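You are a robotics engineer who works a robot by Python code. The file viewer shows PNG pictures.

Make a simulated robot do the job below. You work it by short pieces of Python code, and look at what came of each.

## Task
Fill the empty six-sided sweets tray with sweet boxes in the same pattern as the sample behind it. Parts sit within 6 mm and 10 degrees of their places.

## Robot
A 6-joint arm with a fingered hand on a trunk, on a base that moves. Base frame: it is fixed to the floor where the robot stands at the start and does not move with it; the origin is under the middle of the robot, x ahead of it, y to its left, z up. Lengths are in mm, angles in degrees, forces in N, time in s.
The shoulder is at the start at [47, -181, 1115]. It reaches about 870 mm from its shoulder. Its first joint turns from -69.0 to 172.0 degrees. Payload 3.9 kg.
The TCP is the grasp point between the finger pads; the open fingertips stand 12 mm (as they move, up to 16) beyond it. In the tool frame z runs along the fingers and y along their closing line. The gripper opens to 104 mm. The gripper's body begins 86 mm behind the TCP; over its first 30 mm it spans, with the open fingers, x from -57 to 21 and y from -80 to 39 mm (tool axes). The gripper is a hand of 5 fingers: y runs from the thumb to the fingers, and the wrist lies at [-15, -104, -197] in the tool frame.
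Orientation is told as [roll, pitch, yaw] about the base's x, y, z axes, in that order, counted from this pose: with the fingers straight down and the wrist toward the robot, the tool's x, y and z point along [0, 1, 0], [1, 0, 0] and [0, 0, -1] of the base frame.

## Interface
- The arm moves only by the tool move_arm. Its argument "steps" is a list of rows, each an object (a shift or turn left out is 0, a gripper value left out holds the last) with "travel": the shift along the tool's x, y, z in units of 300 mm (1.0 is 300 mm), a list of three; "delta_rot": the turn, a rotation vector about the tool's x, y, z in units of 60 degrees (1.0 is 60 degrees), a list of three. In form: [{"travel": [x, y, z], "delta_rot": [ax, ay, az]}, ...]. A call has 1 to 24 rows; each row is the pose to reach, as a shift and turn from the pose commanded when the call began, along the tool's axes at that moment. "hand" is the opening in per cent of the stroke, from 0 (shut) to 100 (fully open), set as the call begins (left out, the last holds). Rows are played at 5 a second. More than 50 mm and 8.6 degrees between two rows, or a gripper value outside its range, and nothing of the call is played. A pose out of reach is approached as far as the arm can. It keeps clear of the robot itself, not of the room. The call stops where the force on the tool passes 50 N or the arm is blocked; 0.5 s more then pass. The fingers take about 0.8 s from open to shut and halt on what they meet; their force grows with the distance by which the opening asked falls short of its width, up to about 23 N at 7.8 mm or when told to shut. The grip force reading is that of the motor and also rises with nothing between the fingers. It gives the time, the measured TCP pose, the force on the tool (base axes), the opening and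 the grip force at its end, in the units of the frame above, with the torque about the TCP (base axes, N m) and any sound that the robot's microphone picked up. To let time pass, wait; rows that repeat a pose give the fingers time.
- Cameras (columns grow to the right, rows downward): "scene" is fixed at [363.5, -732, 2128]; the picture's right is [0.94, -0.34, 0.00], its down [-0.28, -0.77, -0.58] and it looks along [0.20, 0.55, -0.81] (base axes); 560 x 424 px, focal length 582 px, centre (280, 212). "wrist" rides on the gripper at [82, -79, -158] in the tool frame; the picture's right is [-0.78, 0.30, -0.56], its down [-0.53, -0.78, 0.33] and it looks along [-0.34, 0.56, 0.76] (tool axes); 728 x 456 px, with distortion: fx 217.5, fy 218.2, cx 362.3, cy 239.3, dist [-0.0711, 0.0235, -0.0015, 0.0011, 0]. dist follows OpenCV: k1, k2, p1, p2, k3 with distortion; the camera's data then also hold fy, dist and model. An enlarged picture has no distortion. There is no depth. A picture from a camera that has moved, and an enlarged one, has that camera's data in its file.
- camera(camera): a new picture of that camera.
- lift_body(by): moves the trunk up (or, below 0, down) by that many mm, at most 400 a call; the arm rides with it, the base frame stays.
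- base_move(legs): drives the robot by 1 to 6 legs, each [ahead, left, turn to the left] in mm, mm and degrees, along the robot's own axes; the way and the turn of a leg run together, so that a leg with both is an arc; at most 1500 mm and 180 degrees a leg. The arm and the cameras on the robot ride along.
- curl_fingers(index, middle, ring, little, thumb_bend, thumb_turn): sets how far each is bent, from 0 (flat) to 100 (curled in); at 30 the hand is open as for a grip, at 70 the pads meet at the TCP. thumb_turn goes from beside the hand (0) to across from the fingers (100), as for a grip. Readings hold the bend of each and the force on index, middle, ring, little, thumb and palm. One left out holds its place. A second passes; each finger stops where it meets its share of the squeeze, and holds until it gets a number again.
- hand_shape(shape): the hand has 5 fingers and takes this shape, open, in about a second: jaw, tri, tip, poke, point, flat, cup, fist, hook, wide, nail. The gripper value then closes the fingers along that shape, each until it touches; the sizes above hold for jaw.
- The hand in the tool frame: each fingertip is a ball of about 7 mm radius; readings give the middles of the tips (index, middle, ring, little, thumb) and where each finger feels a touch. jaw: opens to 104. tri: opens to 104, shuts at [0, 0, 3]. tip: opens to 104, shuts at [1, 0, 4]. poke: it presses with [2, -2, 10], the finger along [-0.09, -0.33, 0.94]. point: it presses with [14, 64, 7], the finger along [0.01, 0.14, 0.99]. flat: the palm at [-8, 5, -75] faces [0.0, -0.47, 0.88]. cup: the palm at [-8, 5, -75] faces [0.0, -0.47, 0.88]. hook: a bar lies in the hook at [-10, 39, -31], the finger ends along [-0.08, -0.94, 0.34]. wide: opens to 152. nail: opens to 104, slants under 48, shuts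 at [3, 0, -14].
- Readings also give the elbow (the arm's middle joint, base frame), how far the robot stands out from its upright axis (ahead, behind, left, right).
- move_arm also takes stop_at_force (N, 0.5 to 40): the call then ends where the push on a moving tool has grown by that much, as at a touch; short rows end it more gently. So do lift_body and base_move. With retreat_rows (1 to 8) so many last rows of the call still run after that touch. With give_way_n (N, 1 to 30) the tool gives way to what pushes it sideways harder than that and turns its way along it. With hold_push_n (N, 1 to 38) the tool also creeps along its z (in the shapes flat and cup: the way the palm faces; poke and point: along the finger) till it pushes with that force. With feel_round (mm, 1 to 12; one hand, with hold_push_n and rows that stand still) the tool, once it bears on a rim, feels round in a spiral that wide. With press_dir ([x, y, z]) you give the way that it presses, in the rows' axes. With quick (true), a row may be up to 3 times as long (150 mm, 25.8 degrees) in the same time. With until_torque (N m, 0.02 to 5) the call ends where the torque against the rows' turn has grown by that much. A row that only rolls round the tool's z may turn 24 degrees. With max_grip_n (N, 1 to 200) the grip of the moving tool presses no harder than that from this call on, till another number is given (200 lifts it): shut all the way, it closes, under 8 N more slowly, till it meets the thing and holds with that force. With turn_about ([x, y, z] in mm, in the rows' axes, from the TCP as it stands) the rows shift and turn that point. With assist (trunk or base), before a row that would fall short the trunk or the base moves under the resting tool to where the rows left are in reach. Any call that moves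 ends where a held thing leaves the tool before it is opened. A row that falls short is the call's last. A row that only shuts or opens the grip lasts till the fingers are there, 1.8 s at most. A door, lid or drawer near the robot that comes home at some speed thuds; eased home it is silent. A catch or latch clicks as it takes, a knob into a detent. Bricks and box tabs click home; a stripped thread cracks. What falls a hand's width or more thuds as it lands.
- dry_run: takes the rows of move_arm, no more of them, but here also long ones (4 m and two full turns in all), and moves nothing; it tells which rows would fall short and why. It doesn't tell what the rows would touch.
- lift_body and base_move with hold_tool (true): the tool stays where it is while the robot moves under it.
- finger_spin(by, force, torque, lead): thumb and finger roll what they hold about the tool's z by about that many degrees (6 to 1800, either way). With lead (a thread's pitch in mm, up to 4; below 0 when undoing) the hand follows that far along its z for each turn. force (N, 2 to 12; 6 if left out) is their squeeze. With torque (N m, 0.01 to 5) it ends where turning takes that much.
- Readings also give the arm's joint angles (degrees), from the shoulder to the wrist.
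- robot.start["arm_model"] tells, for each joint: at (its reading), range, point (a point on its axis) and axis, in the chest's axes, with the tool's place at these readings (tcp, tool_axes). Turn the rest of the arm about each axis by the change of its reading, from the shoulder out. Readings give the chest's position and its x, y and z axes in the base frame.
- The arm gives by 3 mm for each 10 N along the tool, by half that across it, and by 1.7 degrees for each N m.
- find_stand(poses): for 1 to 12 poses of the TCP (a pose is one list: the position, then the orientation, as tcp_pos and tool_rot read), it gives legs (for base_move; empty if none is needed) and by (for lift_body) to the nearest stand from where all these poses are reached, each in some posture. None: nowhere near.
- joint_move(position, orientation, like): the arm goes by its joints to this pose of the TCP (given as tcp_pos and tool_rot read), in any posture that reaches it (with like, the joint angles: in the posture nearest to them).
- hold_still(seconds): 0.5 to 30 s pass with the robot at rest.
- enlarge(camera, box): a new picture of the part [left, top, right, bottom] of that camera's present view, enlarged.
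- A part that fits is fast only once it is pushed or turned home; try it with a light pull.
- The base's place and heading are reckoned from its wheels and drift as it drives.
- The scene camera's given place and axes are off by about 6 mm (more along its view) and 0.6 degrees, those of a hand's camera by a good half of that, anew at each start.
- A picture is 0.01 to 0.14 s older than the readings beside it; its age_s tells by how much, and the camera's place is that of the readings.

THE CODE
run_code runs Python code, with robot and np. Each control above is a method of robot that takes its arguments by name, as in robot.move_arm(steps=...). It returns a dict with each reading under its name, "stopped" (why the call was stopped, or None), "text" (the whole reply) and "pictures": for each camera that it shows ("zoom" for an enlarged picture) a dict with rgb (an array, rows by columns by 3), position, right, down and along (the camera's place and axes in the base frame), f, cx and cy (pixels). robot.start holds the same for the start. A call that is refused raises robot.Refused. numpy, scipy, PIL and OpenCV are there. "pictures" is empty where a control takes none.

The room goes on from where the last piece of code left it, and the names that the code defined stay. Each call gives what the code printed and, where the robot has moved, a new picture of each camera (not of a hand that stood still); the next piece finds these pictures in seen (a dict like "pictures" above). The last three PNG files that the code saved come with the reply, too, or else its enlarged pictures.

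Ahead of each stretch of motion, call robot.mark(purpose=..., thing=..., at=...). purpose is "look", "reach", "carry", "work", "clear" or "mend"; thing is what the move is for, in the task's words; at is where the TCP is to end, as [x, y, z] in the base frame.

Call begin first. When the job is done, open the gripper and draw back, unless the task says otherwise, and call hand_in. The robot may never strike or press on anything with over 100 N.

Request:
begin()

```text
The code runs in /workdir/runs/start0.
time_s: 0.0
tcp_pos: [456.3, -375.3, 1064.1]
tool_rot: [-0.1, 0.1, 0.1]
ft_force: [0.0, -0.1, 0.1]
ft_torque: [0.0, 0.06, -0.01]
gripper_width: 103.6
grasp_force: 0.0
shape: jaw
bend: [30.0, 30.0, 30.0, 30.0, 30.0, 97.0]
finger forces: [0.0, 0.0, 0.0, 0.0, 0.1, 0.1]
fingertips: [[5.6, 58.1, 3.2], [-10.7, 58.6, 4.3], [-27.5, 59.0, -0.8], [-43.0, 57.3, -19.1], [0.2, -59.9, 1.8]]
joint angles: [50.2, 59.8, 0.0, 126.1, 67.7, -111.6, 32.9]
elbow: [179.5, -462.9, 1007.8]
trunk travel left (down, up): [-225.0, 232.0]
robot x, y, heading: [0.8, -0.9, -0.1]
stands out: [533.0, 284.0, 284.0, 551.0]
chest position: [9.5, -3.6, 1120.1]
chest axes: [[0.9898, 0.0005, -0.1428], [0.0, 1.0, 0.0036], [0.1428, -0.0036, 0.9897]]
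at 0 s; pictures: scene, wrist
```

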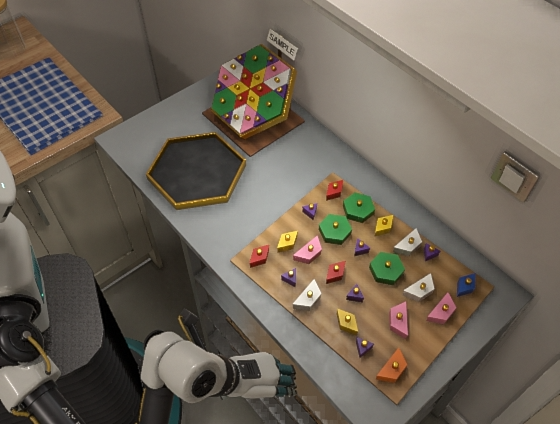

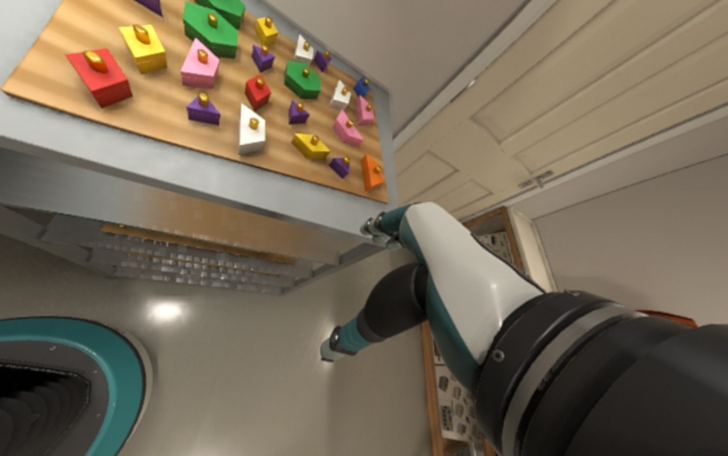

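```python
import numpy as np, cv2
from PIL import Image
print(robot.start.keys())
for k,v in robot.start.items():
    if k not in('pictures','text'): print(k,v)
for k,p in robot.start['pictures'].items():
    print(k,{a:b for a,b in p.items() if a!='rgb'})
Z={}
for n,b in dict(sample=[195,25,315,145],tray=[135,110,255,230],board=[220,160,500,410]).items():
    r=robot.enlarge(camera='scene',box=b)
    Z[n]=r['pictures']['zoom']
    print(n,Z[n]['rgb'].shape,{a:b for a,b in Z[n].items() if a!='rgb'})
    Image.fromarray(Z[n]['rgb']).save(n+'.png')
```

```text
dict_keys(['stopped', 'text', 'time_s', 'tcp_pos', 'tool_rot', 'ft_force', 'ft_torque', 'gripper_width', 'grasp_force', 'shape', 'bend', 'finger forces', 'fingertips', 'joint angles', 'elbow', 'trunk travel left (down, up)', 'robot x, y, heading', 'stands out', 'chest position', 'chest axes', 'pictures', 'arm_model'])
stopped None
time_s 0.0
tcp_pos [456.3, -375.3, 1064.1]
tool_rot [-0.1, 0.1, 0.1]
ft_force [0.0, -0.1, 0.1]
ft_torque [0.0, 0.06, -0.01]
gripper_width 103.6
grasp_force 0.0
shape jaw
bend [30.0, 30.0, 30.0, 30.0, 30.0, 97.0]
finger forces [0.0, 0.0, 0.0, 0.0, 0.1, 0.1]
fingertips [[5.6, 58.1, 3.2], [-10.7, 58.6, 4.3], [-27.5, 59.0, -0.8], [-43.0, 57.3, -19.1], [0.2, -59.9, 1.8]]
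joint angles [50.2, 59.8, 0.0, 126.1, 67.7, -111.6, 32.9]
elbow [179.5, -462.9, 1007.8]
trunk travel left (down, up) [-225.0, 232.0]
robot x, y, heading [0.8, -0.9, -0.1]
stands out [533.0, 284.0, 284.0, 551.0]
chest position [9.5, -3.6, 1120.1]
chest axes [[0.9898, 0.0005, -0.1428], [0.0, 1.0, 0.0036], [0.1428, -0.0036, 0.9897]]
arm_model {'at': [50.23, 59.83, 0.0, 126.1, 67.66, -111.57, 32.88], 'range': [[-66.0, 170.0], [-23.0, 147.0], [0.0, 0.0], [2.0, 144.0], [-164.0, 164.0], [-115.0, 115.0], [-172.0, 172.0]], 'point': [[38.1, -107.6, 1.3], [38.1, -177.3, 1.5], [76.4, -263.2, -30.0], [185.0, -463.8, -80.7], [233.5, -435.0, 3.7], [316.6, -381.0, 194.6], [355.7, -381.3, 155.9]], 'axis': [[-0.0005, -1.0, 0.0036], [-0.6385, -0.0024, -0.7696], [0.0, 0.0, 0.0], [-0.6656, -0.5002, 0.5538], [0.2883, 0.5121, 0.8091], [0.3837, -0.8359, 0.3924], [0.7099, -0.0047, -0.7043]], 'slides': [False, False, False, False, False, False, False], 'tcp': [448.2, -367.3, 14.3], 'tool_axes': [[-0.0016, 1.0, -0.0083], [0.9897, 0.0027, 0.1431], [0.1431, -0.008, -0.9897]]}
scene {'position': array([ 363.5, -732. , 2128. ]), 'right': array([ 0.9401, -0.3409,  0.    ]), 'down': array([-0.2774, -0.7651, -0.5811]), 'along': array([ 0.1981,  0.5463, -0.8138]), 'f': 582.5, 'cx': 280.0, 'cy': 212.0, 'age_s': 0.036}
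wrist {'position': array([ 377.6, -294.1, 1223. ]), 'right': array([ 0.298 , -0.7745,  0.558 ]), 'down': array([-0.7763, -0.5368, -0.3303]), 'along': array([ 0.5553, -0.3348, -0.7612]), 'f': 217.5, 'cx': 362.3, 'cy': 239.3, 'fy': 218.2, 'dist': array([-0.0711,  0.0235, -0.0015,  0.0011,  0.    ]), 'model': 'radial', 'age_s': 0.026}
sample (424, 560, 3) {'position': array([ 363.5, -732. , 2128. ]), 'right': array([ 0.9401, -0.3409,  0.    ]), 'down': array([-0.2774, -0.7651, -0.5811]), 'along': array([ 0.1981,  0.5463, -0.8138]), 'f': 2058.0, 'cx': 368.3, 'cy': 660.7, 'age_s': 0.036}
tray (424, 560, 3) {'position': array([ 363.5, -732. , 2128. ]), 'right': array([ 0.9401, -0.3409,  0.    ]), 'down': array([-0.2774, -0.7651, -0.5811]), 'along': array([ 0.1981,  0.5463, -0.8138]), 'f': 2058.0, 'cx': 580.3, 'cy': 360.4, 'age_s': 0.036}
board (424, 560, 3) {'position': array([ 363.5, -732. , 2128. ]), 'right': array([ 0.9401, -0.3409,  0.    ]), 'down': array([-0.2774, -0.7651, -0.5811]), 'along': array([ 0.1981,  0.5463, -0.8138]), 'f': 987.9, 'cx': 144.3, 'cy': 88.2, 'age_s': 0.036}
at 0 s; pictures: sample.png, tray.png, board.png
```

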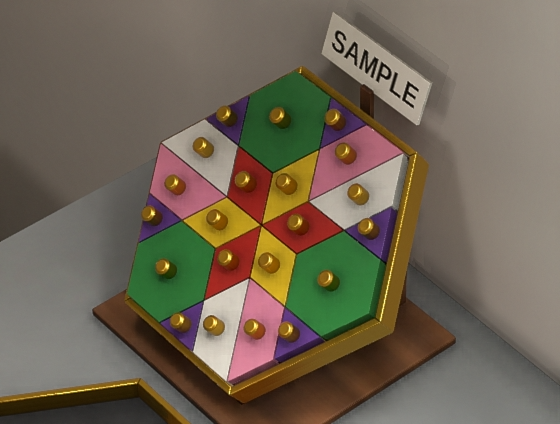

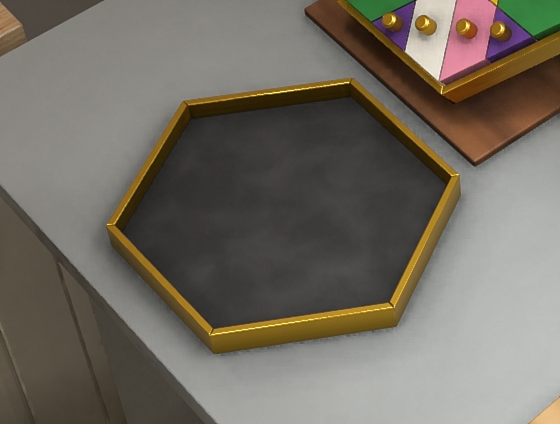

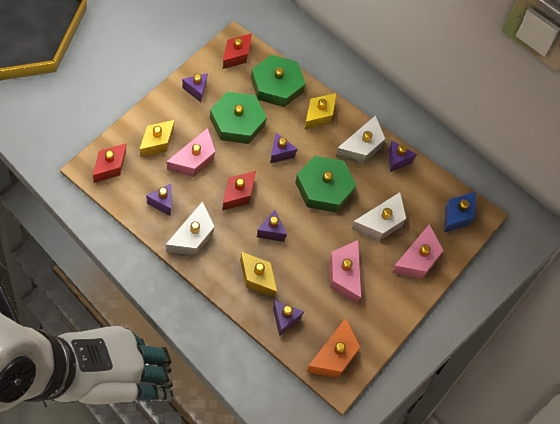

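```python
import pickle
def zoom(cam,box):
    return robot.enlarge(camera=cam,box=[int(v) for v in box])['pictures']['zoom']
# mosaic of the scene at 6x-ish
def mosaic(cam,x0,y0,x1,y1,s=5,W=560,H=424):
    base=robot.camera(camera=cam)['pictures'][cam]
    out=np.zeros(((y1-y0)*s,(x1-x0)*s,3),np.uint8)
    bw,bh=92,70
    for yy in range(y0,y1,bh-6):
        for xx in range(x0,x1,bw-6):
            bx=min(xx,W-bw);by=min(yy,H-bh)
            z=zoom(cam,[bx,by,bx+bw,by+bh])
            k=z['f']/base['f']
            # out pixel (u,v) -> ray
            f=base['f']*s; cx=(base['cx']-x0)*s; cy=(base['cy']-y0)*s
            a=f/z['f']
            M=np.array([[a,0,cx-a*z['cx']],[0,a,cy-a*z['cy']]])
            w=cv2.warpAffine(z['rgb'],M,(out.shape[1],out.shape[0]),flags=cv2.INTER_LINEAR)
            m=cv2.warpAffine(np.ones(z['rgb'].shape[:2],np.uint8),M,(out.shape[1],out.shape[0]),flags=cv2.INTER_NEAREST)
            m=cv2.erode(m,np.ones((5,5),np.uint8))>0
            out[m]=w[m]
    d=dict(base);d.update(rgb=out,f=f,cx=cx,cy=cy)
    return d
S0=mosaic('scene',90,20,540,424,s=6)
print(S0['rgb'].shape,S0['f'],S0['cx'],S0['cy'])
Image.fromarray(S0['rgb']).save('S0.png')
def crop(p,x0,y0,x1,y1,name=None,s=1):
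    im=p['rgb'][y0:y1,x0:x1]
    if s!=1: im=cv2.resize(im,None,fx=s,fy=s,interpolation=cv2.INTER_CUBIC)
    if name: Image.fromarray(im).save(name)
    return im
crop(S0,300,0,1400,1200,'a.png')
crop(S0,800,850,1900,1850,'b.png')
crop(S0,1400,1250,2500,2350,'c.png');
```

```text
(2424, 2700, 3) 3495.0 1140.0 1152.0
at 0 s; pictures: a.png, b.png, c.png
```

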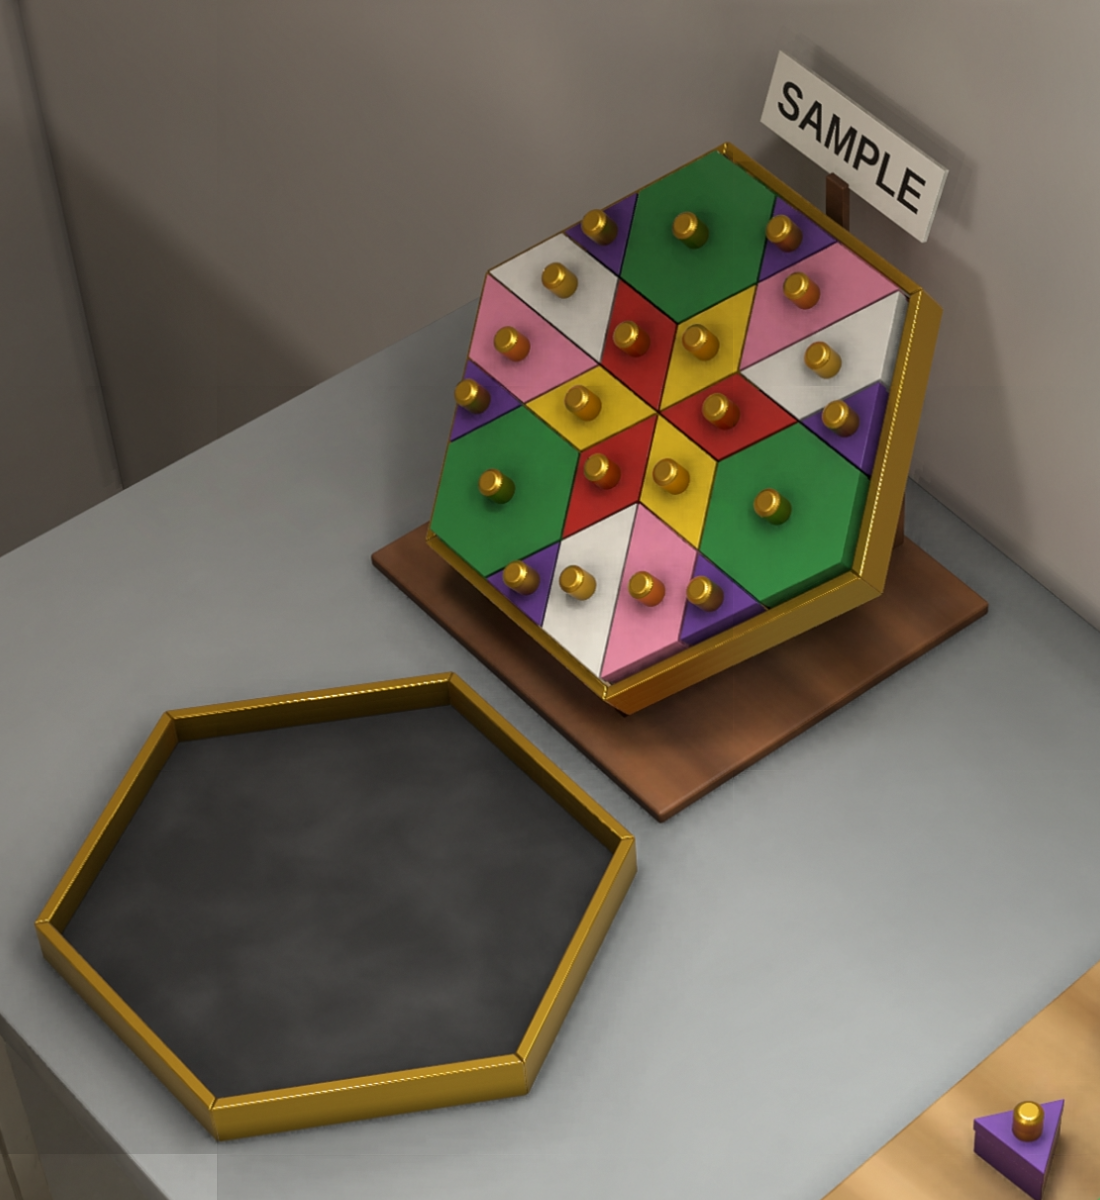

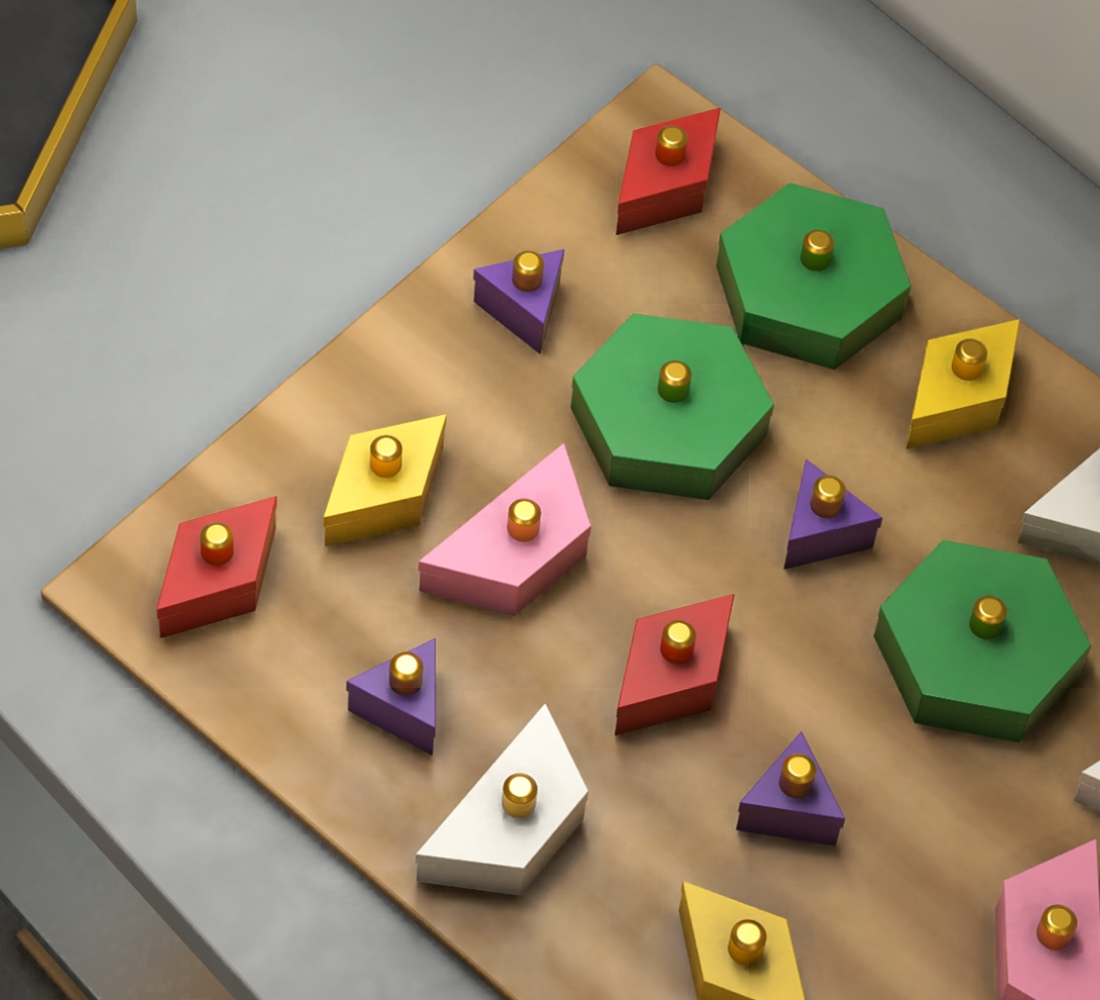

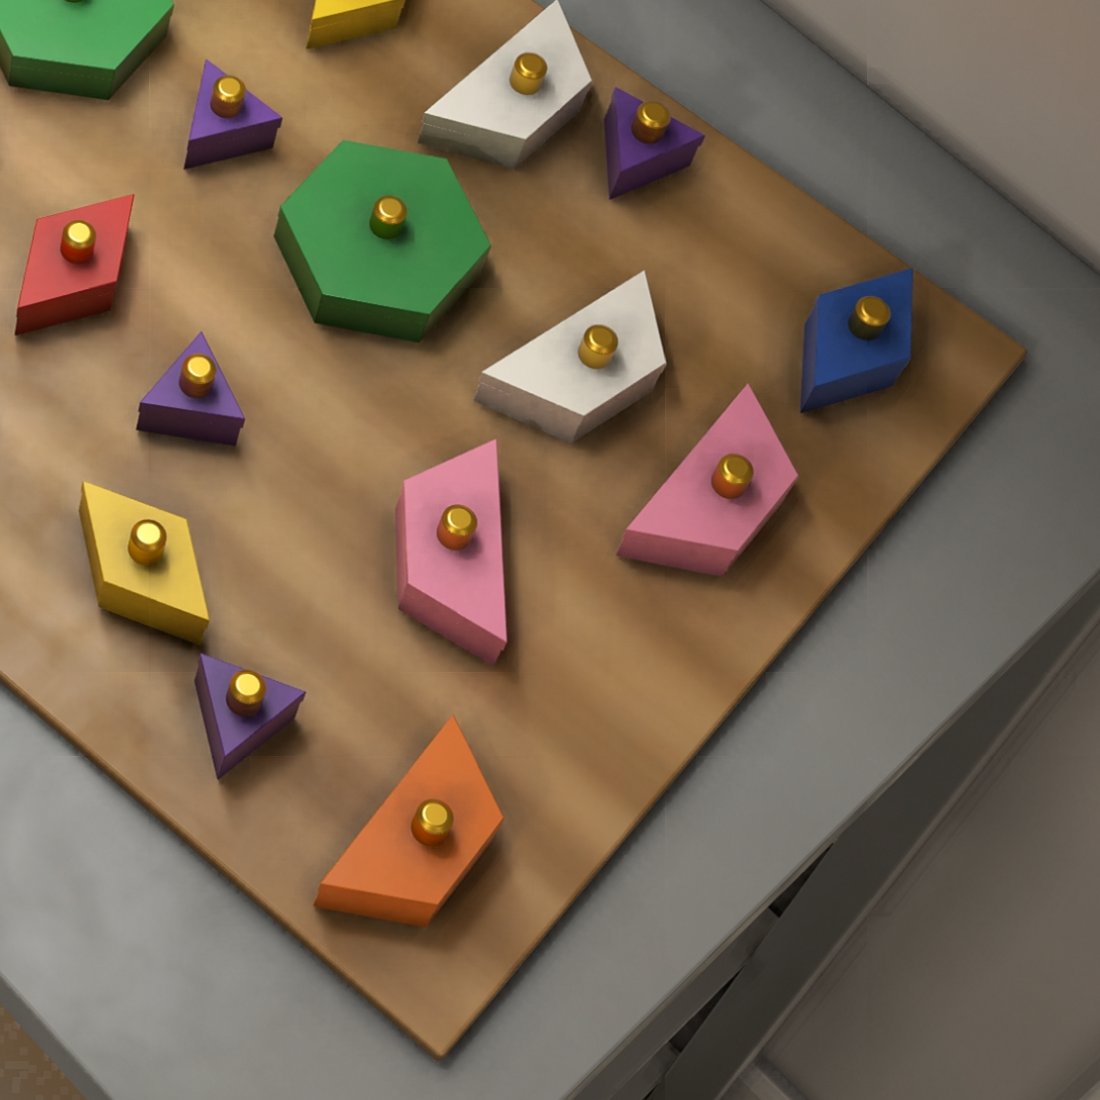

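```python
W0={}
for n,b in dict(l=[30,0,270,150],r=[220,20,420,200],hand=[300,180,480,380]).items():
    z=zoom('wrist',b);W0[n]=z
    print(n,z['rgb'].shape,{a:b for a,b in z.items() if a!='rgb'})
    Image.fromarray(z['rgb']).save('w'+n+'.png')
```

```text
l (453, 728, 3) {'position': array([ 377.6, -294.1, 1223. ]), 'right': array([ 0.298 , -0.7745,  0.558 ]), 'down': array([-0.7763, -0.5368, -0.3303]), 'along': array([ 0.5553, -0.3348, -0.7612]), 'f': 615.2, 'cx': 980.8, 'cy': 709.4, 'age_s': 0.026}
r (453, 728, 3) {'position': array([ 377.6, -294.1, 1223. ]), 'right': array([ 0.298 , -0.7745,  0.558 ]), 'down': array([-0.7763, -0.5368, -0.3303]), 'along': array([ 0.5553, -0.3348, -0.7612]), 'f': 517.3, 'cx': 471.2, 'cy': 546.8, 'age_s': 0.026}
hand (453, 728, 3) {'position': array([ 377.6, -294.1, 1223. ]), 'right': array([ 0.298 , -0.7745,  0.558 ]), 'down': array([-0.7763, -0.5368, -0.3303]), 'along': array([ 0.5553, -0.3348, -0.7612]), 'f': 476.8, 'cx': 300.4, 'cy': 132.1, 'age_s': 0.026}
at 0 s; pictures: wl.png, wr.png, whand.png
```

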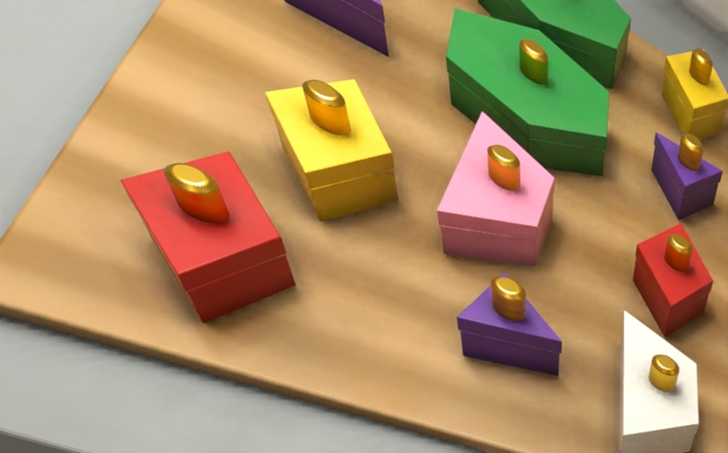

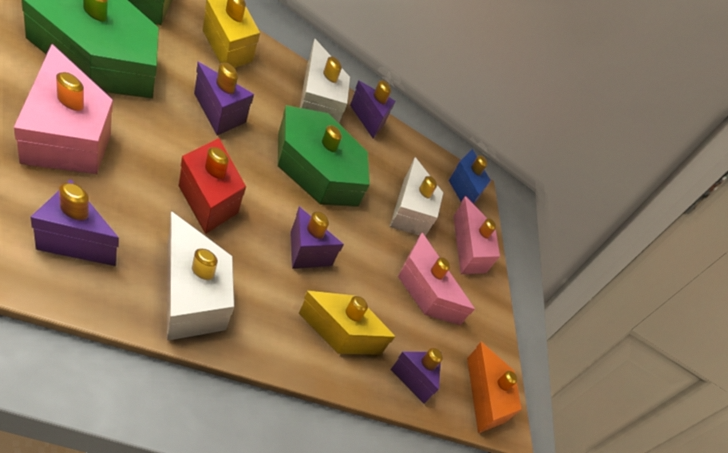

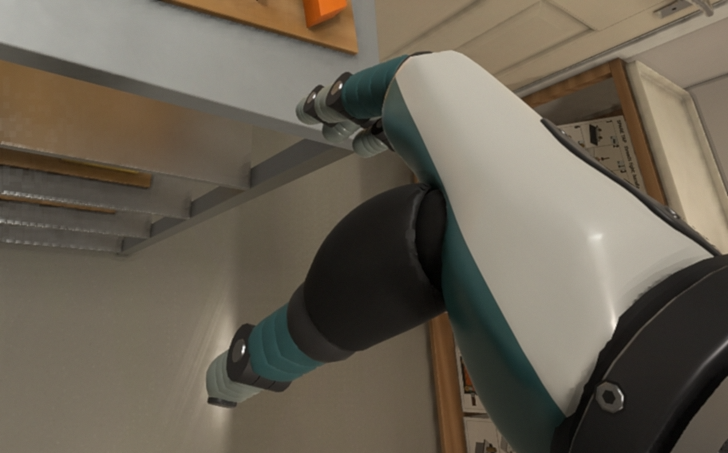

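```python
def ray(p,u,v):
    if 'dist' in p and p.get('dist') is not None:
        K=np.array([[p['f'],0,p['cx']],[0,p.get('fy',p['f']),p['cy']],[0,0,1]])
        x,y=cv2.undistortPointsIter(np.array([[[u,v]]],float),K,np.array(p['dist']),None,None,(3,50,1e-9))[0,0]
    else:
        x=(u-p['cx'])/p['f'];y=(v-p['cy'])/p['f']
    d=x*np.array(p['right'])+y*np.array(p['down'])+np.array(p['along'])
    return np.array(p['position'],float),d/np.linalg.norm(d)
def tri(obs):
    A=np.zeros((3,3));b=np.zeros(3);rs=[ray(*o) for o in obs]
    for o,d in rs:
        M=np.eye(3)-np.outer(d,d);A+=M;b+=M@o
    X=np.linalg.solve(A,b)
    return X,[np.linalg.norm(np.cross(X-o,d)) for o,d in rs]
def onz(p,u,v,z):
    o,d=ray(p,u,v);return o+d*(z-o[2])/d[2]
def proj(p,X):
    X=np.atleast_2d(X)-np.array(p['position'])
    c=np.stack([X@np.array(p['right']),X@np.array(p['down']),X@np.array(p['along'])],1)
    x=c[:,0]/c[:,2];y=c[:,1]/c[:,2]
    if p.get('dist') is not None:
        k1,k2,p1,p2,k3=p['dist'];r2=x*x+y*y;g=1+k1*r2+k2*r2*r2
        x,y=x*g+2*p1*x*y+p2*(r2+2*x*x),y*g+p1*(r2+2*y*y)+2*p2*x*y
    return np.stack([p['cx']+p['f']*x,p['cy']+p.get('fy',p['f'])*y],1)
np.set_printoptions(precision=1,suppress=True,linewidth=160)
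B=lambda u,v:(S0,u+800,v+850)
C=lambda u,v:(S0,u+1400,v+1250)
A_=lambda u,v:(S0,u+300,v)
L=lambda u,v:(W0['l'],u,v)
Rr=lambda u,v:(W0['r'],u,v)
for n,o in dict(redk=[B(216,537),L(191,176)],yk=[B(386,449),L(323,91)],pk=[B(524,513),L(503,155)],puk=[B(406,666),L(508,288)],wk=[B(519,788),L(664,365)],gk=[B(675,374),L(532,48)],r2k=[B(679,634),L(678,243)],
  ok=[C(434,815),Rr(510,378)],bk=[C(872,310),Rr(481,161)],
  r_c1=[B(157,612),L(182,277)],r_c2=[B(277,496),L(230,153)],r_c3=[B(179,524),L(122,181)],r_c4=[B(256,584),L(281,236)],r_b1=[B(161,636),L(205,321)],r_b4=[B(255,610),L(293,285)],
  p_c1=[B(419,564),L(439,210)],p_c2=[B(517,587),L(538,222)],p_c3=[B(591,526),L(554,177)],p_c4=[B(564,443),L(483,112)],p_b1=[B(421,591),L(445,255)],p_b2=[B(515,614),L(535,264)],
  corner=[C(441,1055),(W0['hand'],358,52)]).items():
    X,e=tri(o);print(n,X,np.array(e))
```

```text
redk [565.5 -39.4 957.3] [3.3 3.3]
yk [642.4 -22.  955.8] [2.5 2.5]
pk [682.5 -68.5 956.2] [1.9 1.9]
puk [ 613.8 -118.9  958.2] [2.3 2.3]
wk [ 634.9 -180.9  957.9] [1.3 1.3]
gk [765.2 -25.9 954.5] [1.3 1.3]
r2k [ 718.4 -138.3  954.9] [0.9 0.9]
ok [ 744.6 -391.4  952. ] [1.2 1.2]
bk [ 991.9 -267.8  950.6] [1.3 1.3]
r_c1 [535.1 -57.2 944.7] [3.8 3.8]
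r_c2 [597.4 -19.9 941. ] [3.4 3.4]
r_c3 [556.6 -19.9 942. ] [3.8 3.8]
r_c4 [574.7 -58.1 945.9] [2.8 2.8]
r_b1 [535.9 -56.6 924.2] [3.9 3.9]
r_b4 [574.8 -55.6 921.4] [3. 3.]
p_c1 [637.7 -70.9 945.8] [2.3 2.3]
p_c2 [669.2 -94.7 948.5] [1.7 1.7]
p_c3 [708.5 -76.  943.7] [1.7 1.7]
p_c4 [713.9 -35.6 942.5] [2.3 2.3]
p_b1 [639.8 -69.3 920.7] [2.6 2.6]
p_b2 [670.6 -92.3 922.4] [1.9 1.9]
corner [ 721.2 -458.   916.5] [2.9 2.9]
at 0 s; pictures: none, as the robot has not moved
```

```python
cB=dict(red1=[(157,612),(256,584),(277,496),(179,524)],yel1=[(324,516),(421,496),(446,414),(350,434)],
pink1=[(419,564),(517,587),(591,526),(564,443)],pur1=[(346,683),(436,728),(436,638)],white1=[(416,855),(523,868),(588,793),(545,704)],
green1=[(573,376),(611,458),(711,471),(774,404),(734,325),(636,313)],green2=[(719,235),(743,316),(838,340),(911,285),(886,207),(791,182)],
red3=[(617,205),(706,181),(720,107),(633,130)],pur2=[(473,269),(543,323),(564,249)],yel2=[(911,417),(1005,398),(1020,319),(928,338)],
pur3=[(787,540),(882,518),(806,459)],red2=[(616,708),(716,682),(734,593),(636,619)],pur4=[(739,802),(845,819),(802,731)],
green3=[(880,607),(921,695),(1026,711),(1091,643),(1047,557),(944,540)])
cC=dict(yel3=[(83,481),(104,583),(210,620),(187,518)],pur5=[(200,652),(223,757),(306,692)],orange=[(319,884),(434,904),(503,818),(454,715)],
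pink2=[(497,438),(404,480),(407,583),(508,642)],pink3=[(627,529),(735,548),(799,474),(748,383)],white2=[(482,373),(584,415),(667,363),(644,270)],
white3=[(425,114),(523,139),(593,81),(557,-1)],pur6=[(616,86),(616,172),(705,137)],blue=[(813,385),(911,358),(913,268),(818,295)])
px={k:np.array(v)+[800,850] for k,v in cB.items()};px.update({k:np.array(v)+[1400,1250] for k,v in cC.items()})
np.set_printoptions(precision=1,suppress=True,linewidth=160)
for k,v in px.items():
    P=np.array([onz(S0,*q,944) for q in v])[:,:2]
    print(k,P.mean(0),np.linalg.norm(P-np.roll(P,-1,0),axis=1))
rim=[(523,1057),(633,838),(452,676),(168,714),(38,922),(215,1103)]
P=np.array([onz(*A_(*q),934) for q in rim]);print(P,P.mean(0),np.linalg.norm(P-np.roll(P,-1,0),axis=1))
sc=robot.start['pictures']['scene']
print('table',[onz(sc,*q,917) for q in [(95,141),(362,424),(533,296),(213,74)]])
print('board',[onz(*q,921) for q in [B(41,594),B(657,64),C(1026,349),C(441,1055)]])
print('samplebase',[onz(*A_(*q),925) for q in [(372,556),(662,817),(988,605)]])
crop(S0,320,650,960,1160,'a.png',2);crop(S0,930,1240,1420,1620,'b.png',3);
```

```text
red1 [564.4 -35.7] [40.6 41.7 41.1 41.2]
yel1 [641.5 -19.1] [39.9 40.9 40.3 40.5]
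pink1 [682.3 -66.5] [39.8 41.4 40.5 82.4]
pur1 [ 614.1 -115.8] [39.7 39.6 40.4]
white1 [ 635.6 -179.2] [40.2 40.4 41.1 81.6]
green1 [764.6 -25.4] [42.3 40.4 42.7 41.7 40.8 41.9]
green2 [846.4  15.2] [42.5 40.3 43.1 41.4 41.5 43. ]
red3 [810.9  87.3] [40.7 41.3 40.4 41.5]
pur2 [728.9  46.8] [39.7 39.4 39.9]
yel2 [882.2 -56. ] [40.4 40.9 40.3 40.6]
pur3 [799.9 -97.2] [40.  39.7 39.7]
red2 [ 717.7 -137.9] [40.8 41.  40.8 40.6]
pur4 [ 737.5 -206.9] [40.1 39.7 40. ]
green3 [ 835.6 -168.6] [41.1 40.3 41.5 41.  40.7 41.7]
yel3 [ 692.2 -263.2] [41.3 40.3 40.8 40.5]
pur5 [ 701.3 -328.5] [40.  40.  39.9]
orange [ 742.1 -394.2] [39.7 41.4 40.1 82.1]
pink2 [ 801.5 -296.3] [40.7 41.5 41.  81.9]
pink3 [ 906.7 -312.1] [39.3 41.5 40.  81.4]
white2 [ 885.6 -247.5] [40.4 41.1 40.5 81.6]
white3 [ 917.5 -128.4] [39.4 41.8 40.7 81.7]
pur6 [ 952.1 -165.3] [40.6 41.  39.9]
blue [ 988.4 -271.6] [41.  40.1 40.7 39.8]
[[543.6 162.8 934. ]
 [625.9 263.9 934. ]
 [577.2 386.7 934. ]
 [447.5 408.4 934. ]
 [364.5 307.  934. ]
 [413.7 183.9 934. ]] [495.4 285.5 934. ] [130.3 132.1 131.6 131.1 132.6 131.6]
table [array([254.8, 486.9, 917. ]), array([ 634.5, -472.3,  917. ]), array([1127.7, -343.6,  917. ]), array([642.3, 641.3, 917. ])]
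board [array([495.8, -16. , 921. ]), array([834.7, 152.7, 921. ]), array([1054.6, -293. ,  921. ]), array([ 717.8, -461.3,  921. ])]
samplebase [array([564.7, 484. , 925. ]), array([644.1, 278.8, 925. ]), array([831.7, 352.4, 925. ])]
at 0 s; pictures: a.png, b.png
```

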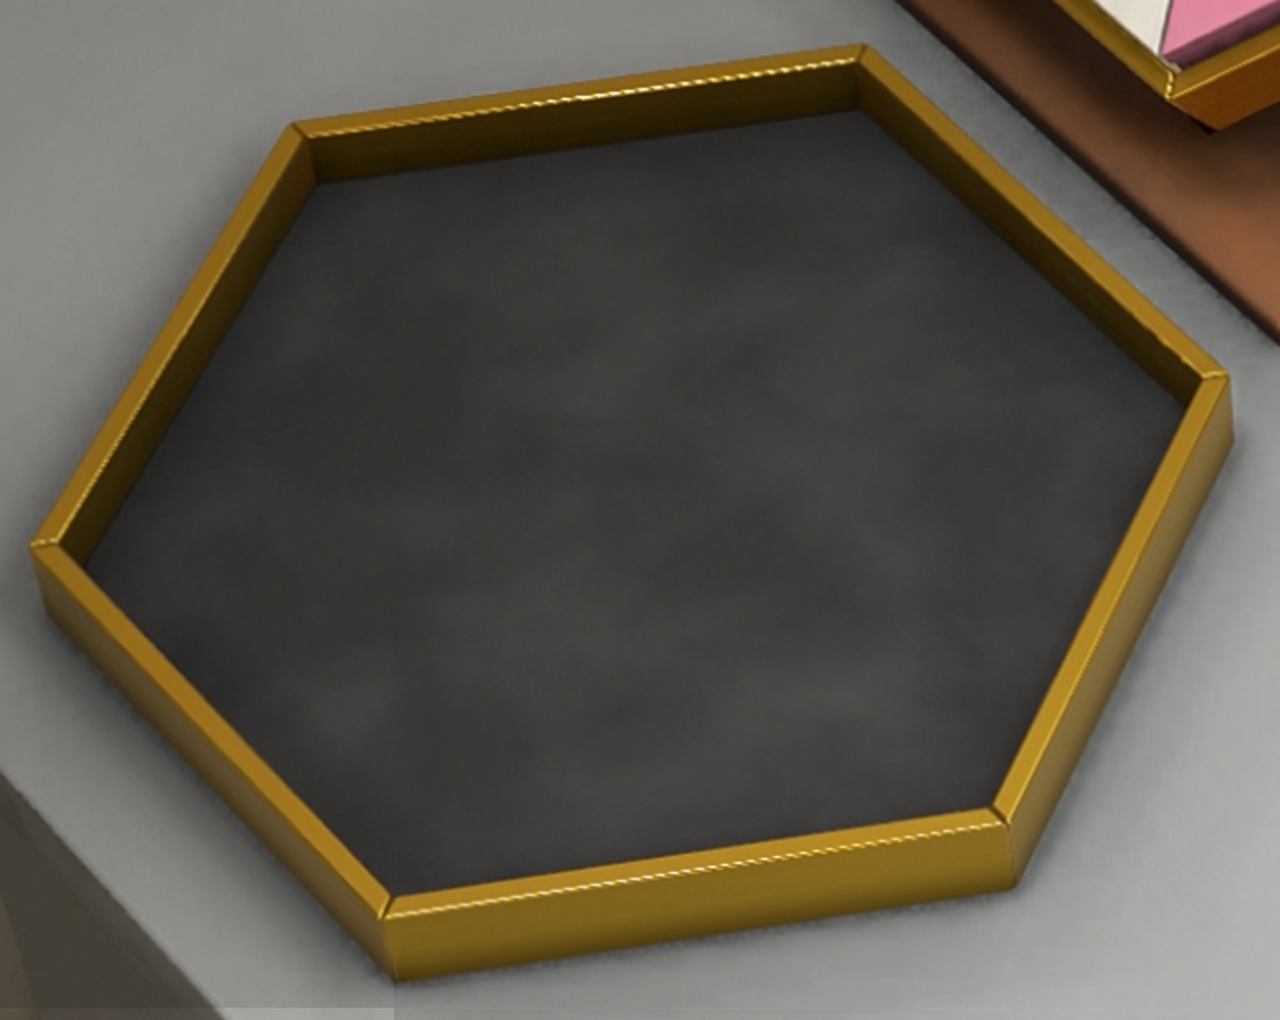

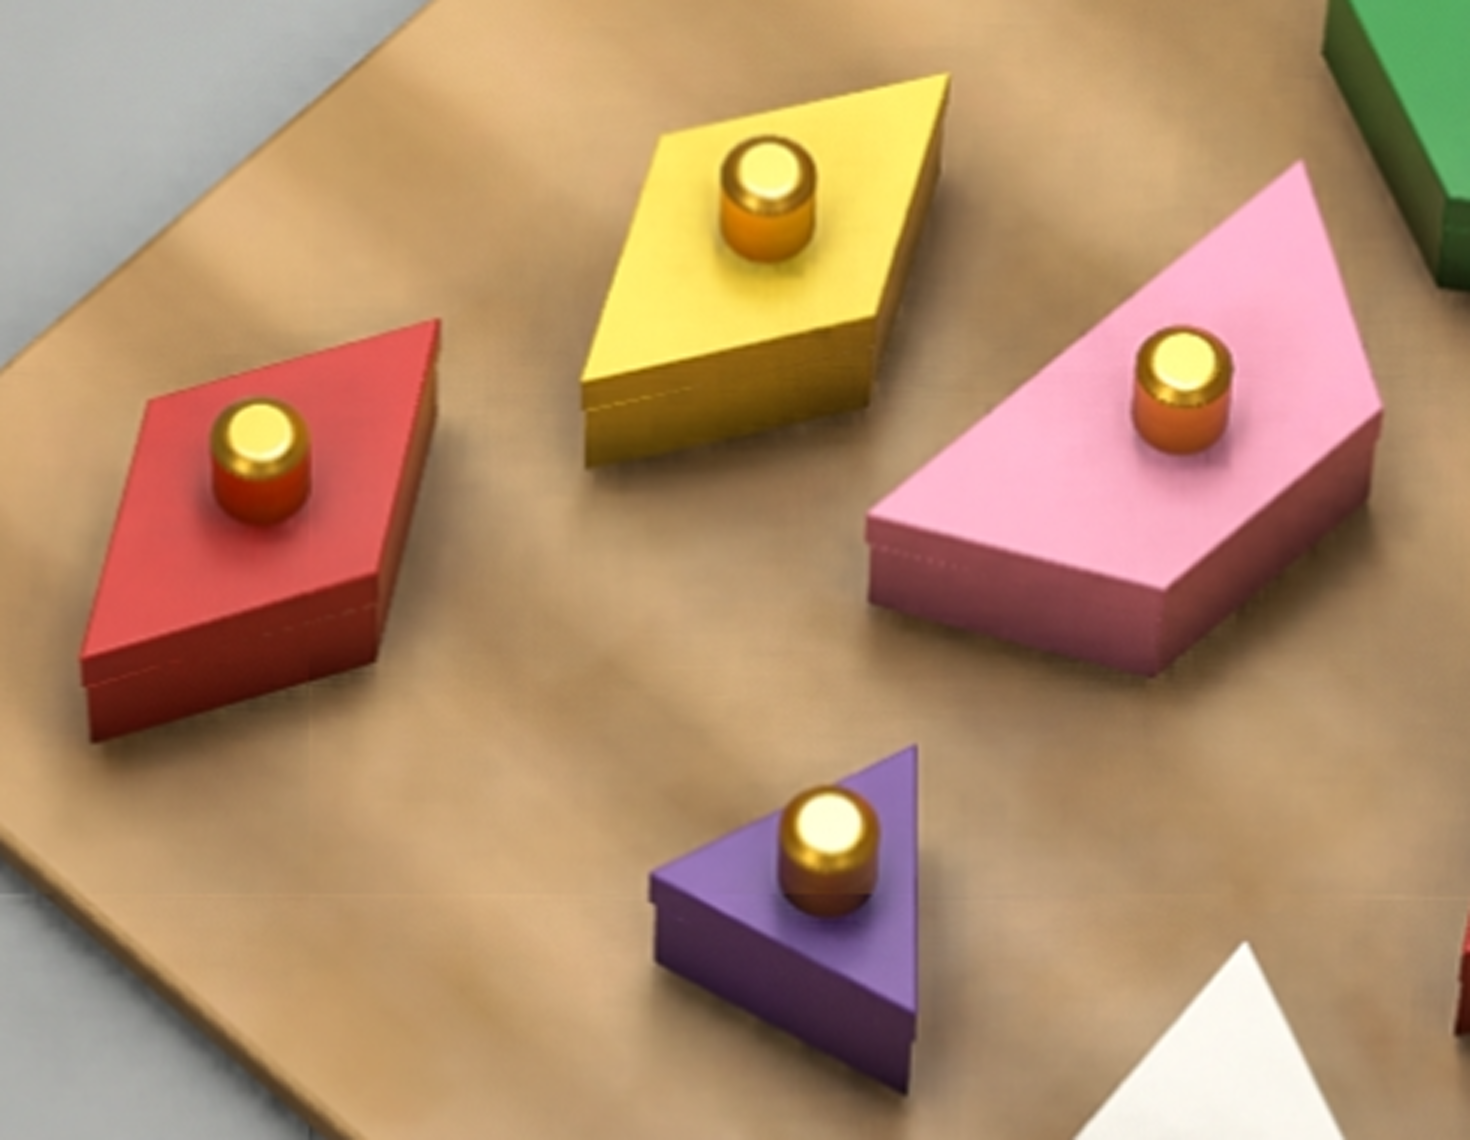

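```python
from scipy.spatial.transform import Rotation as Rot
from scipy.optimize import least_squares
AM=robot.start['arm_model']
R0=np.array([[0,1,0],[1,0,0],[0,0,-1.]]).T
def Rrpy(r): return Rot.from_euler('xyz',r,degrees=True).as_matrix()@R0
def rpy(R): return Rot.from_matrix(R@R0.T).as_euler('xyz',degrees=True)
JI=[0,1,3,4,5,6]
AX=np.array(AM['axis'])[JI];AX/=np.linalg.norm(AX,axis=1)[:,None];PT=np.array(AM['point'])[JI];Q0=np.array(AM['at'])[JI];QR=np.array(AM['range'])[JI]
T0=np.array(AM['tcp']);TA=np.array(AM['tool_axes']).T
def rod(a,t):
    K=np.array([[0,-a[2],a[1]],[a[2],0,-a[0]],[-a[1],a[0],0]]);return np.eye(3)+np.sin(t)*K+(1-np.cos(t))*K@K
def fk(q):
    R=np.eye(3);t=np.zeros(3);ax=[];pt=[]
    for i in range(6):
        ax.append(R@AX[i]);pt.append(R@PT[i]+t)
        Ri=rod(AX[i],np.radians(q[i]-Q0[i]));t=t+R@(PT[i]-Ri@PT[i]);R=R@Ri
    return R@T0+t,R@TA,np.array(ax),np.array(pt)
def rv(R):
    return cv2.Rodrigues(R)[0].ravel()
def ik(p,R,q=None,n=40):
    q=Q0.copy() if q is None else np.array(q,float)
    for it in range(n):
        P,Rc,ax,pt=fk(q);e=np.r_[p-P,200*rv(R@Rc.T)]
        if np.linalg.norm(e)<0.05:break
        J=np.vstack([np.cross(ax,P-pt).T,200*ax.T])
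        dq=np.degrees(J.T@np.linalg.solve(J@J.T+25*np.eye(6),e));m=np.abs(dq).max()
        q=q+dq*min(1,25/m)
    return q,np.linalg.norm(e),pt
def Rz(a):
    a=np.radians(a);return np.array([[np.cos(a),-np.sin(a),0],[np.sin(a),np.cos(a),0],[0,0,1]])
CP=np.array(robot.start['chest position']);CA=np.array(robot.start['chest axes']).T
print(np.linalg.norm(PT[2]-PT[1]),np.linalg.norm(PT[4]-PT[2]))
P0={k:np.array([onz(S0,*q,944) for q in v])[:,:2] for k,v in px.items()}
for k,P in P0.items():
    if len(P)==4 and k[:3] in('whi','pin'):
        d=(P[1]+P[2]-P[0]-P[3]);print(k,np.degrees(np.arctan2(d[1],d[0])))
poses=[[952,-165,955,0,0,20],[907,-312,955,0,0,0],[811,87,955,0,0,30],[564,-36,955,0,0,30],[701,-328,955,0,0,0],[460,380,955,0,0,70],[580,330,955,0,0,70],[410,260,955,0,0,70]]
print(robot.find_stand(poses=poses)['text'])
n=np.array([.93,.368,0])
for uv in [(310,0),(435,88),(560,175),(500,60)]:
    o,d=ray(sc,*uv)
    print(uv,[ (o+d*(pp-o@n)/(d@n)) for pp in (920,820,720,620)])
```

```text
332.2930935183577 316.17161479171403
pink1 -66.29318346916436
white1 -58.41949135304809
pink2 155.4672177719301
pink3 -61.57059930564973
white2 -76.14954625371716
white3 -67.68882025745808
legs: None
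by: None
(310, 0) [array([ 840.5,  376. , 1301.2]), array([ 784.4,  245.9, 1398.4]), array([ 728.4,  115.7, 1495.5]), array([ 672.4,  -14.5, 1592.6])]
(435, 88) [array([ 981. ,   20.8, 1288. ]), array([ 908.5,  -67.6, 1386.7]), array([ 835.9, -156. , 1485.3]), array([ 763.4, -244.5, 1584. ])]
(560, 175) [array([1092.6, -261.3, 1279.5]), array([1007. , -316.5, 1379.2]), array([ 921.3, -371.8, 1478.9]), array([ 835.7, -427.1, 1578.5])]
(500, 60) [array([1021.9,  -82.4, 1431.1]), array([ 944.5, -158.7, 1513. ]), array([ 867.2, -235. , 1594.8]), array([ 789.9, -311.3, 1676.7])]
at 0 s; pictures: scene, wrist
```

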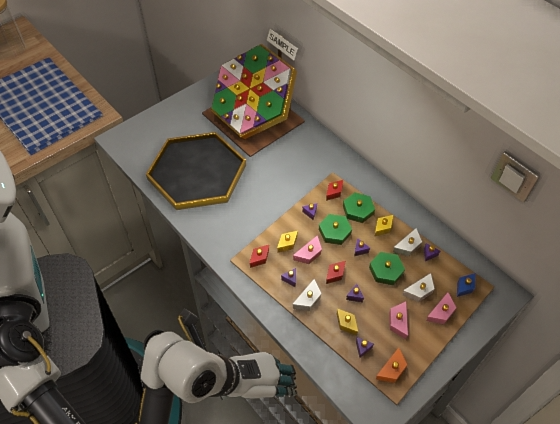

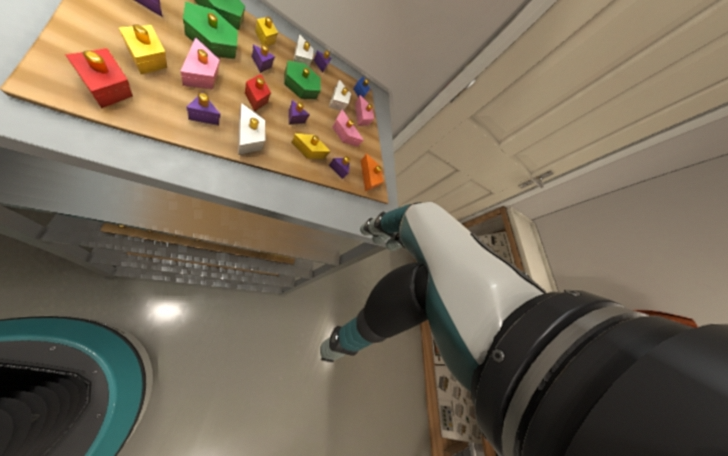

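```python
for n_,b in dict(a=[0,140,330,424],b=[290,0,560,230]).items():
    Image.fromarray(cv2.resize(zoom('scene',b)['rgb'],None,fx=1.6,fy=1.6,interpolation=cv2.INTER_CUBIC)).save(n_+'.png')
```

```text
at 0 s; pictures: a.png, b.png
```

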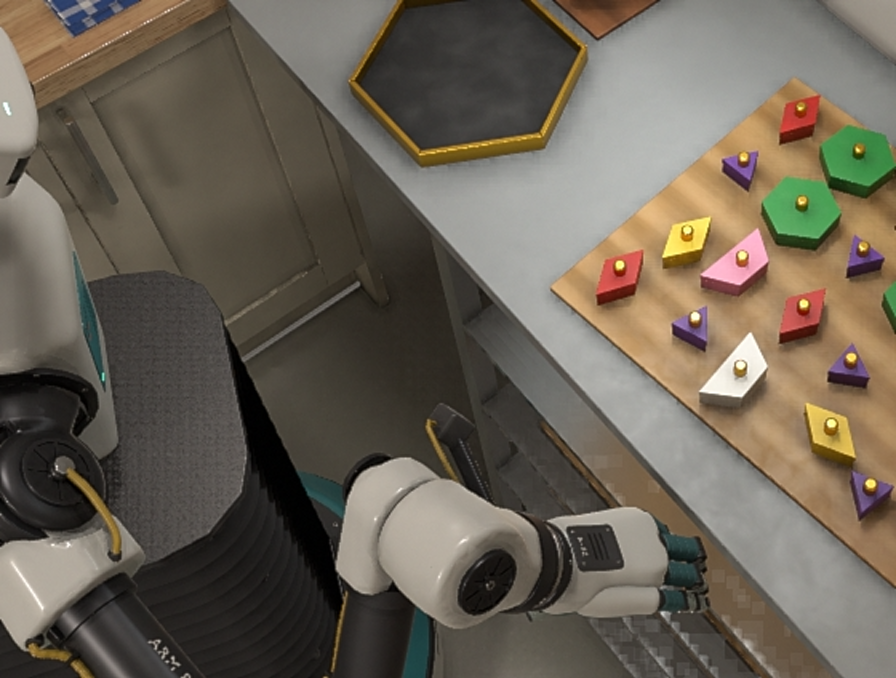

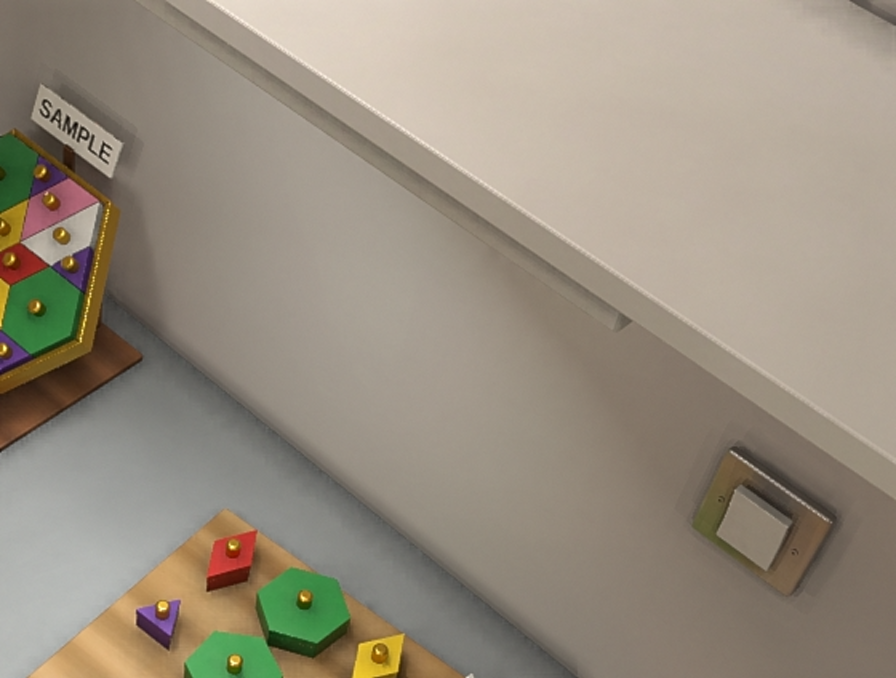

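```python
import time
TN=21.6
def tq(p,q): return (Rz(TN)@np.array([p,q,0]))[:2]
a=42.
def pol(r,t): return r*np.array([np.cos(np.radians(t)),np.sin(np.radians(t))])
h3=np.sqrt(3)/2
# slots in tray frame: (kind, centre, orientation)
SL={}
for i in range(3):
    SL['G%d'%i]=('hex',pol(2*a,120*i),120*i)
    SL['R%d'%i]=('rho',pol(h3*a,30+120*i),30+120*i)
    SL['Y%d'%i]=('rho',pol(h3*a,90+120*i),90+120*i)
    th=60+120*i
    SL['W%d'%i]=('tra',pol(2*a,th)+pol(4/9*h3*a,th-90),th-90)
    SL['P%d'%i]=('tra',pol(2*a,th)+pol(4/9*h3*a,th+90),th+90)
for i in range(6):
    SL['T%d'%i]=('tri',pol((3*h3-h3/3)*a,30+60*i),210+60*i)
TC=np.array([495.4,285.5]);TU=-68.6
def slotw(k): return TC+Rz(TU)[:2,:2]@SL[k][1]
def yawrange(xy,base,hd,lift,z=955,pitch=None):
    Rb=Rz(hd);ca=CA if pitch is None else Rot.from_euler('y',pitch,degrees=True).as_matrix()
    cp=np.r_[base,0]+Rb@(CP+[0,0,lift]);ca=Rb@ca
    p=ca.T@(np.r_[xy,z]-cp);ok=[]
    sh=cp+ca@PT[1];y0=np.degrees(np.arctan2(xy[1]-sh[1],xy[0]-sh[0]))
    y0=round(y0/10)*10
    qs=None
    for sgn in(1,-1):
        q=qs
        for k in range(0 if sgn>0 else 1,19):
            y=y0+sgn*10*k
            q,e,pt=ik(p,ca.T@Rz(y)@R0,q if q is not None else [50,40,80,60,-70,30],n=25)
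            if qs is None: qs=q
            if e<0.5 and np.all(q>QR[:,0]+2) and np.all(q<QR[:,1]-2) and q[2]>20: ok.append(y)
            elif e>=0.5: break
    return ok
def runs(l):
    l=sorted(l);o=[]
    for v in l:
        if o and v-o[-1][1]==10:o[-1][1]=v
        else:o.append([v,v])
    return o
test={k:P0[k].mean(0) for k in['red1','red3','pur6','pink3','pur5','white1','pink1']}
test.update({k:slotw(k) for k in['W1','P1','G1','G2','W0','G0','W2']})
t=time.time()
for (p0,q0,dh,lift) in [(95,-60,0,100),(95,-60,0,200),(95,-130,25,100),(95,-130,25,200),(95,-180,45,200),(95,-130,45,200)]:
    print(p0,q0,dh,lift,{k:runs(yawrange(v,tq(p0,q0),TN+dh,lift)) for k,v in test.items()})
print(time.time()-t)
```

```text
95 -60 0 100 {'red1': [[70, 90]], 'red3': [[-60, 90]], 'pur6': [[-20, 10]], 'pink3': [[-60, 30]], 'pur5': [], 'white1': [[-10, 10]], 'pink1': [[-50, 90]], 'W1': [], 'P1': [], 'G1': [], 'G2': [], 'W0': [], 'G0': [], 'W2': []}
95 -60 0 200 {'red1': [[20, 100]], 'red3': [[-50, 80]], 'pur6': [], 'pink3': [[-50, 20]], 'pur5': [[-80, -10]], 'white1': [[-60, 120]], 'pink1': [[-80, 110]], 'W1': [], 'P1': [], 'G1': [], 'G2': [], 'W0': [], 'G0': [], 'W2': []}
95 -130 25 100 {'red1': [], 'red3': [[-50, 120]], 'pur6': [[-80, 70]], 'pink3': [], 'pur5': [], 'white1': [], 'pink1': [], 'W1': [], 'P1': [], 'G1': [[110, 140]], 'G2': [], 'W0': [[80, 100]], 'G0': [], 'W2': []}
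95 -130 25 200 {'red1': [], 'red3': [[-80, 130]], 'pur6': [[-70, 60]], 'pink3': [], 'pur5': [], 'white1': [], 'pink1': [[-20, 20]], 'W1': [[170, 170]], 'P1': [], 'G1': [[100, 160]], 'G2': [], 'W0': [[70, 130]], 'G0': [[90, 120]], 'W2': []}
95 -180 45 200 {'red1': [[-20, -10]], 'red3': [[-40, 150]], 'pur6': [], 'pink3': [], 'pur5': [], 'white1': [], 'pink1': [], 'W1': [[70, 170]], 'P1': [[90, 160]], 'G1': [[-50, 180]], 'G2': [[110, 140]], 'W0': [[-30, 150]], 'G0': [[40, 150]], 'W2': [[100, 130]]}
95 -130 45 200 {'red1': [], 'red3': [[-70, 20]], 'pur6': [], 'pink3': [], 'pur5': [], 'white1': [], 'pink1': [], 'W1': [[60, 150]], 'P1': [[80, 150]], 'G1': [[-40, 150]], 'G2': [[100, 130]], 'W0': [[-30, 150]], 'G0': [[-30, 160]], 'W2': [[90, 140]]}
6.088944435119629
at 0 s; pictures: none, as the robot has not moved
```

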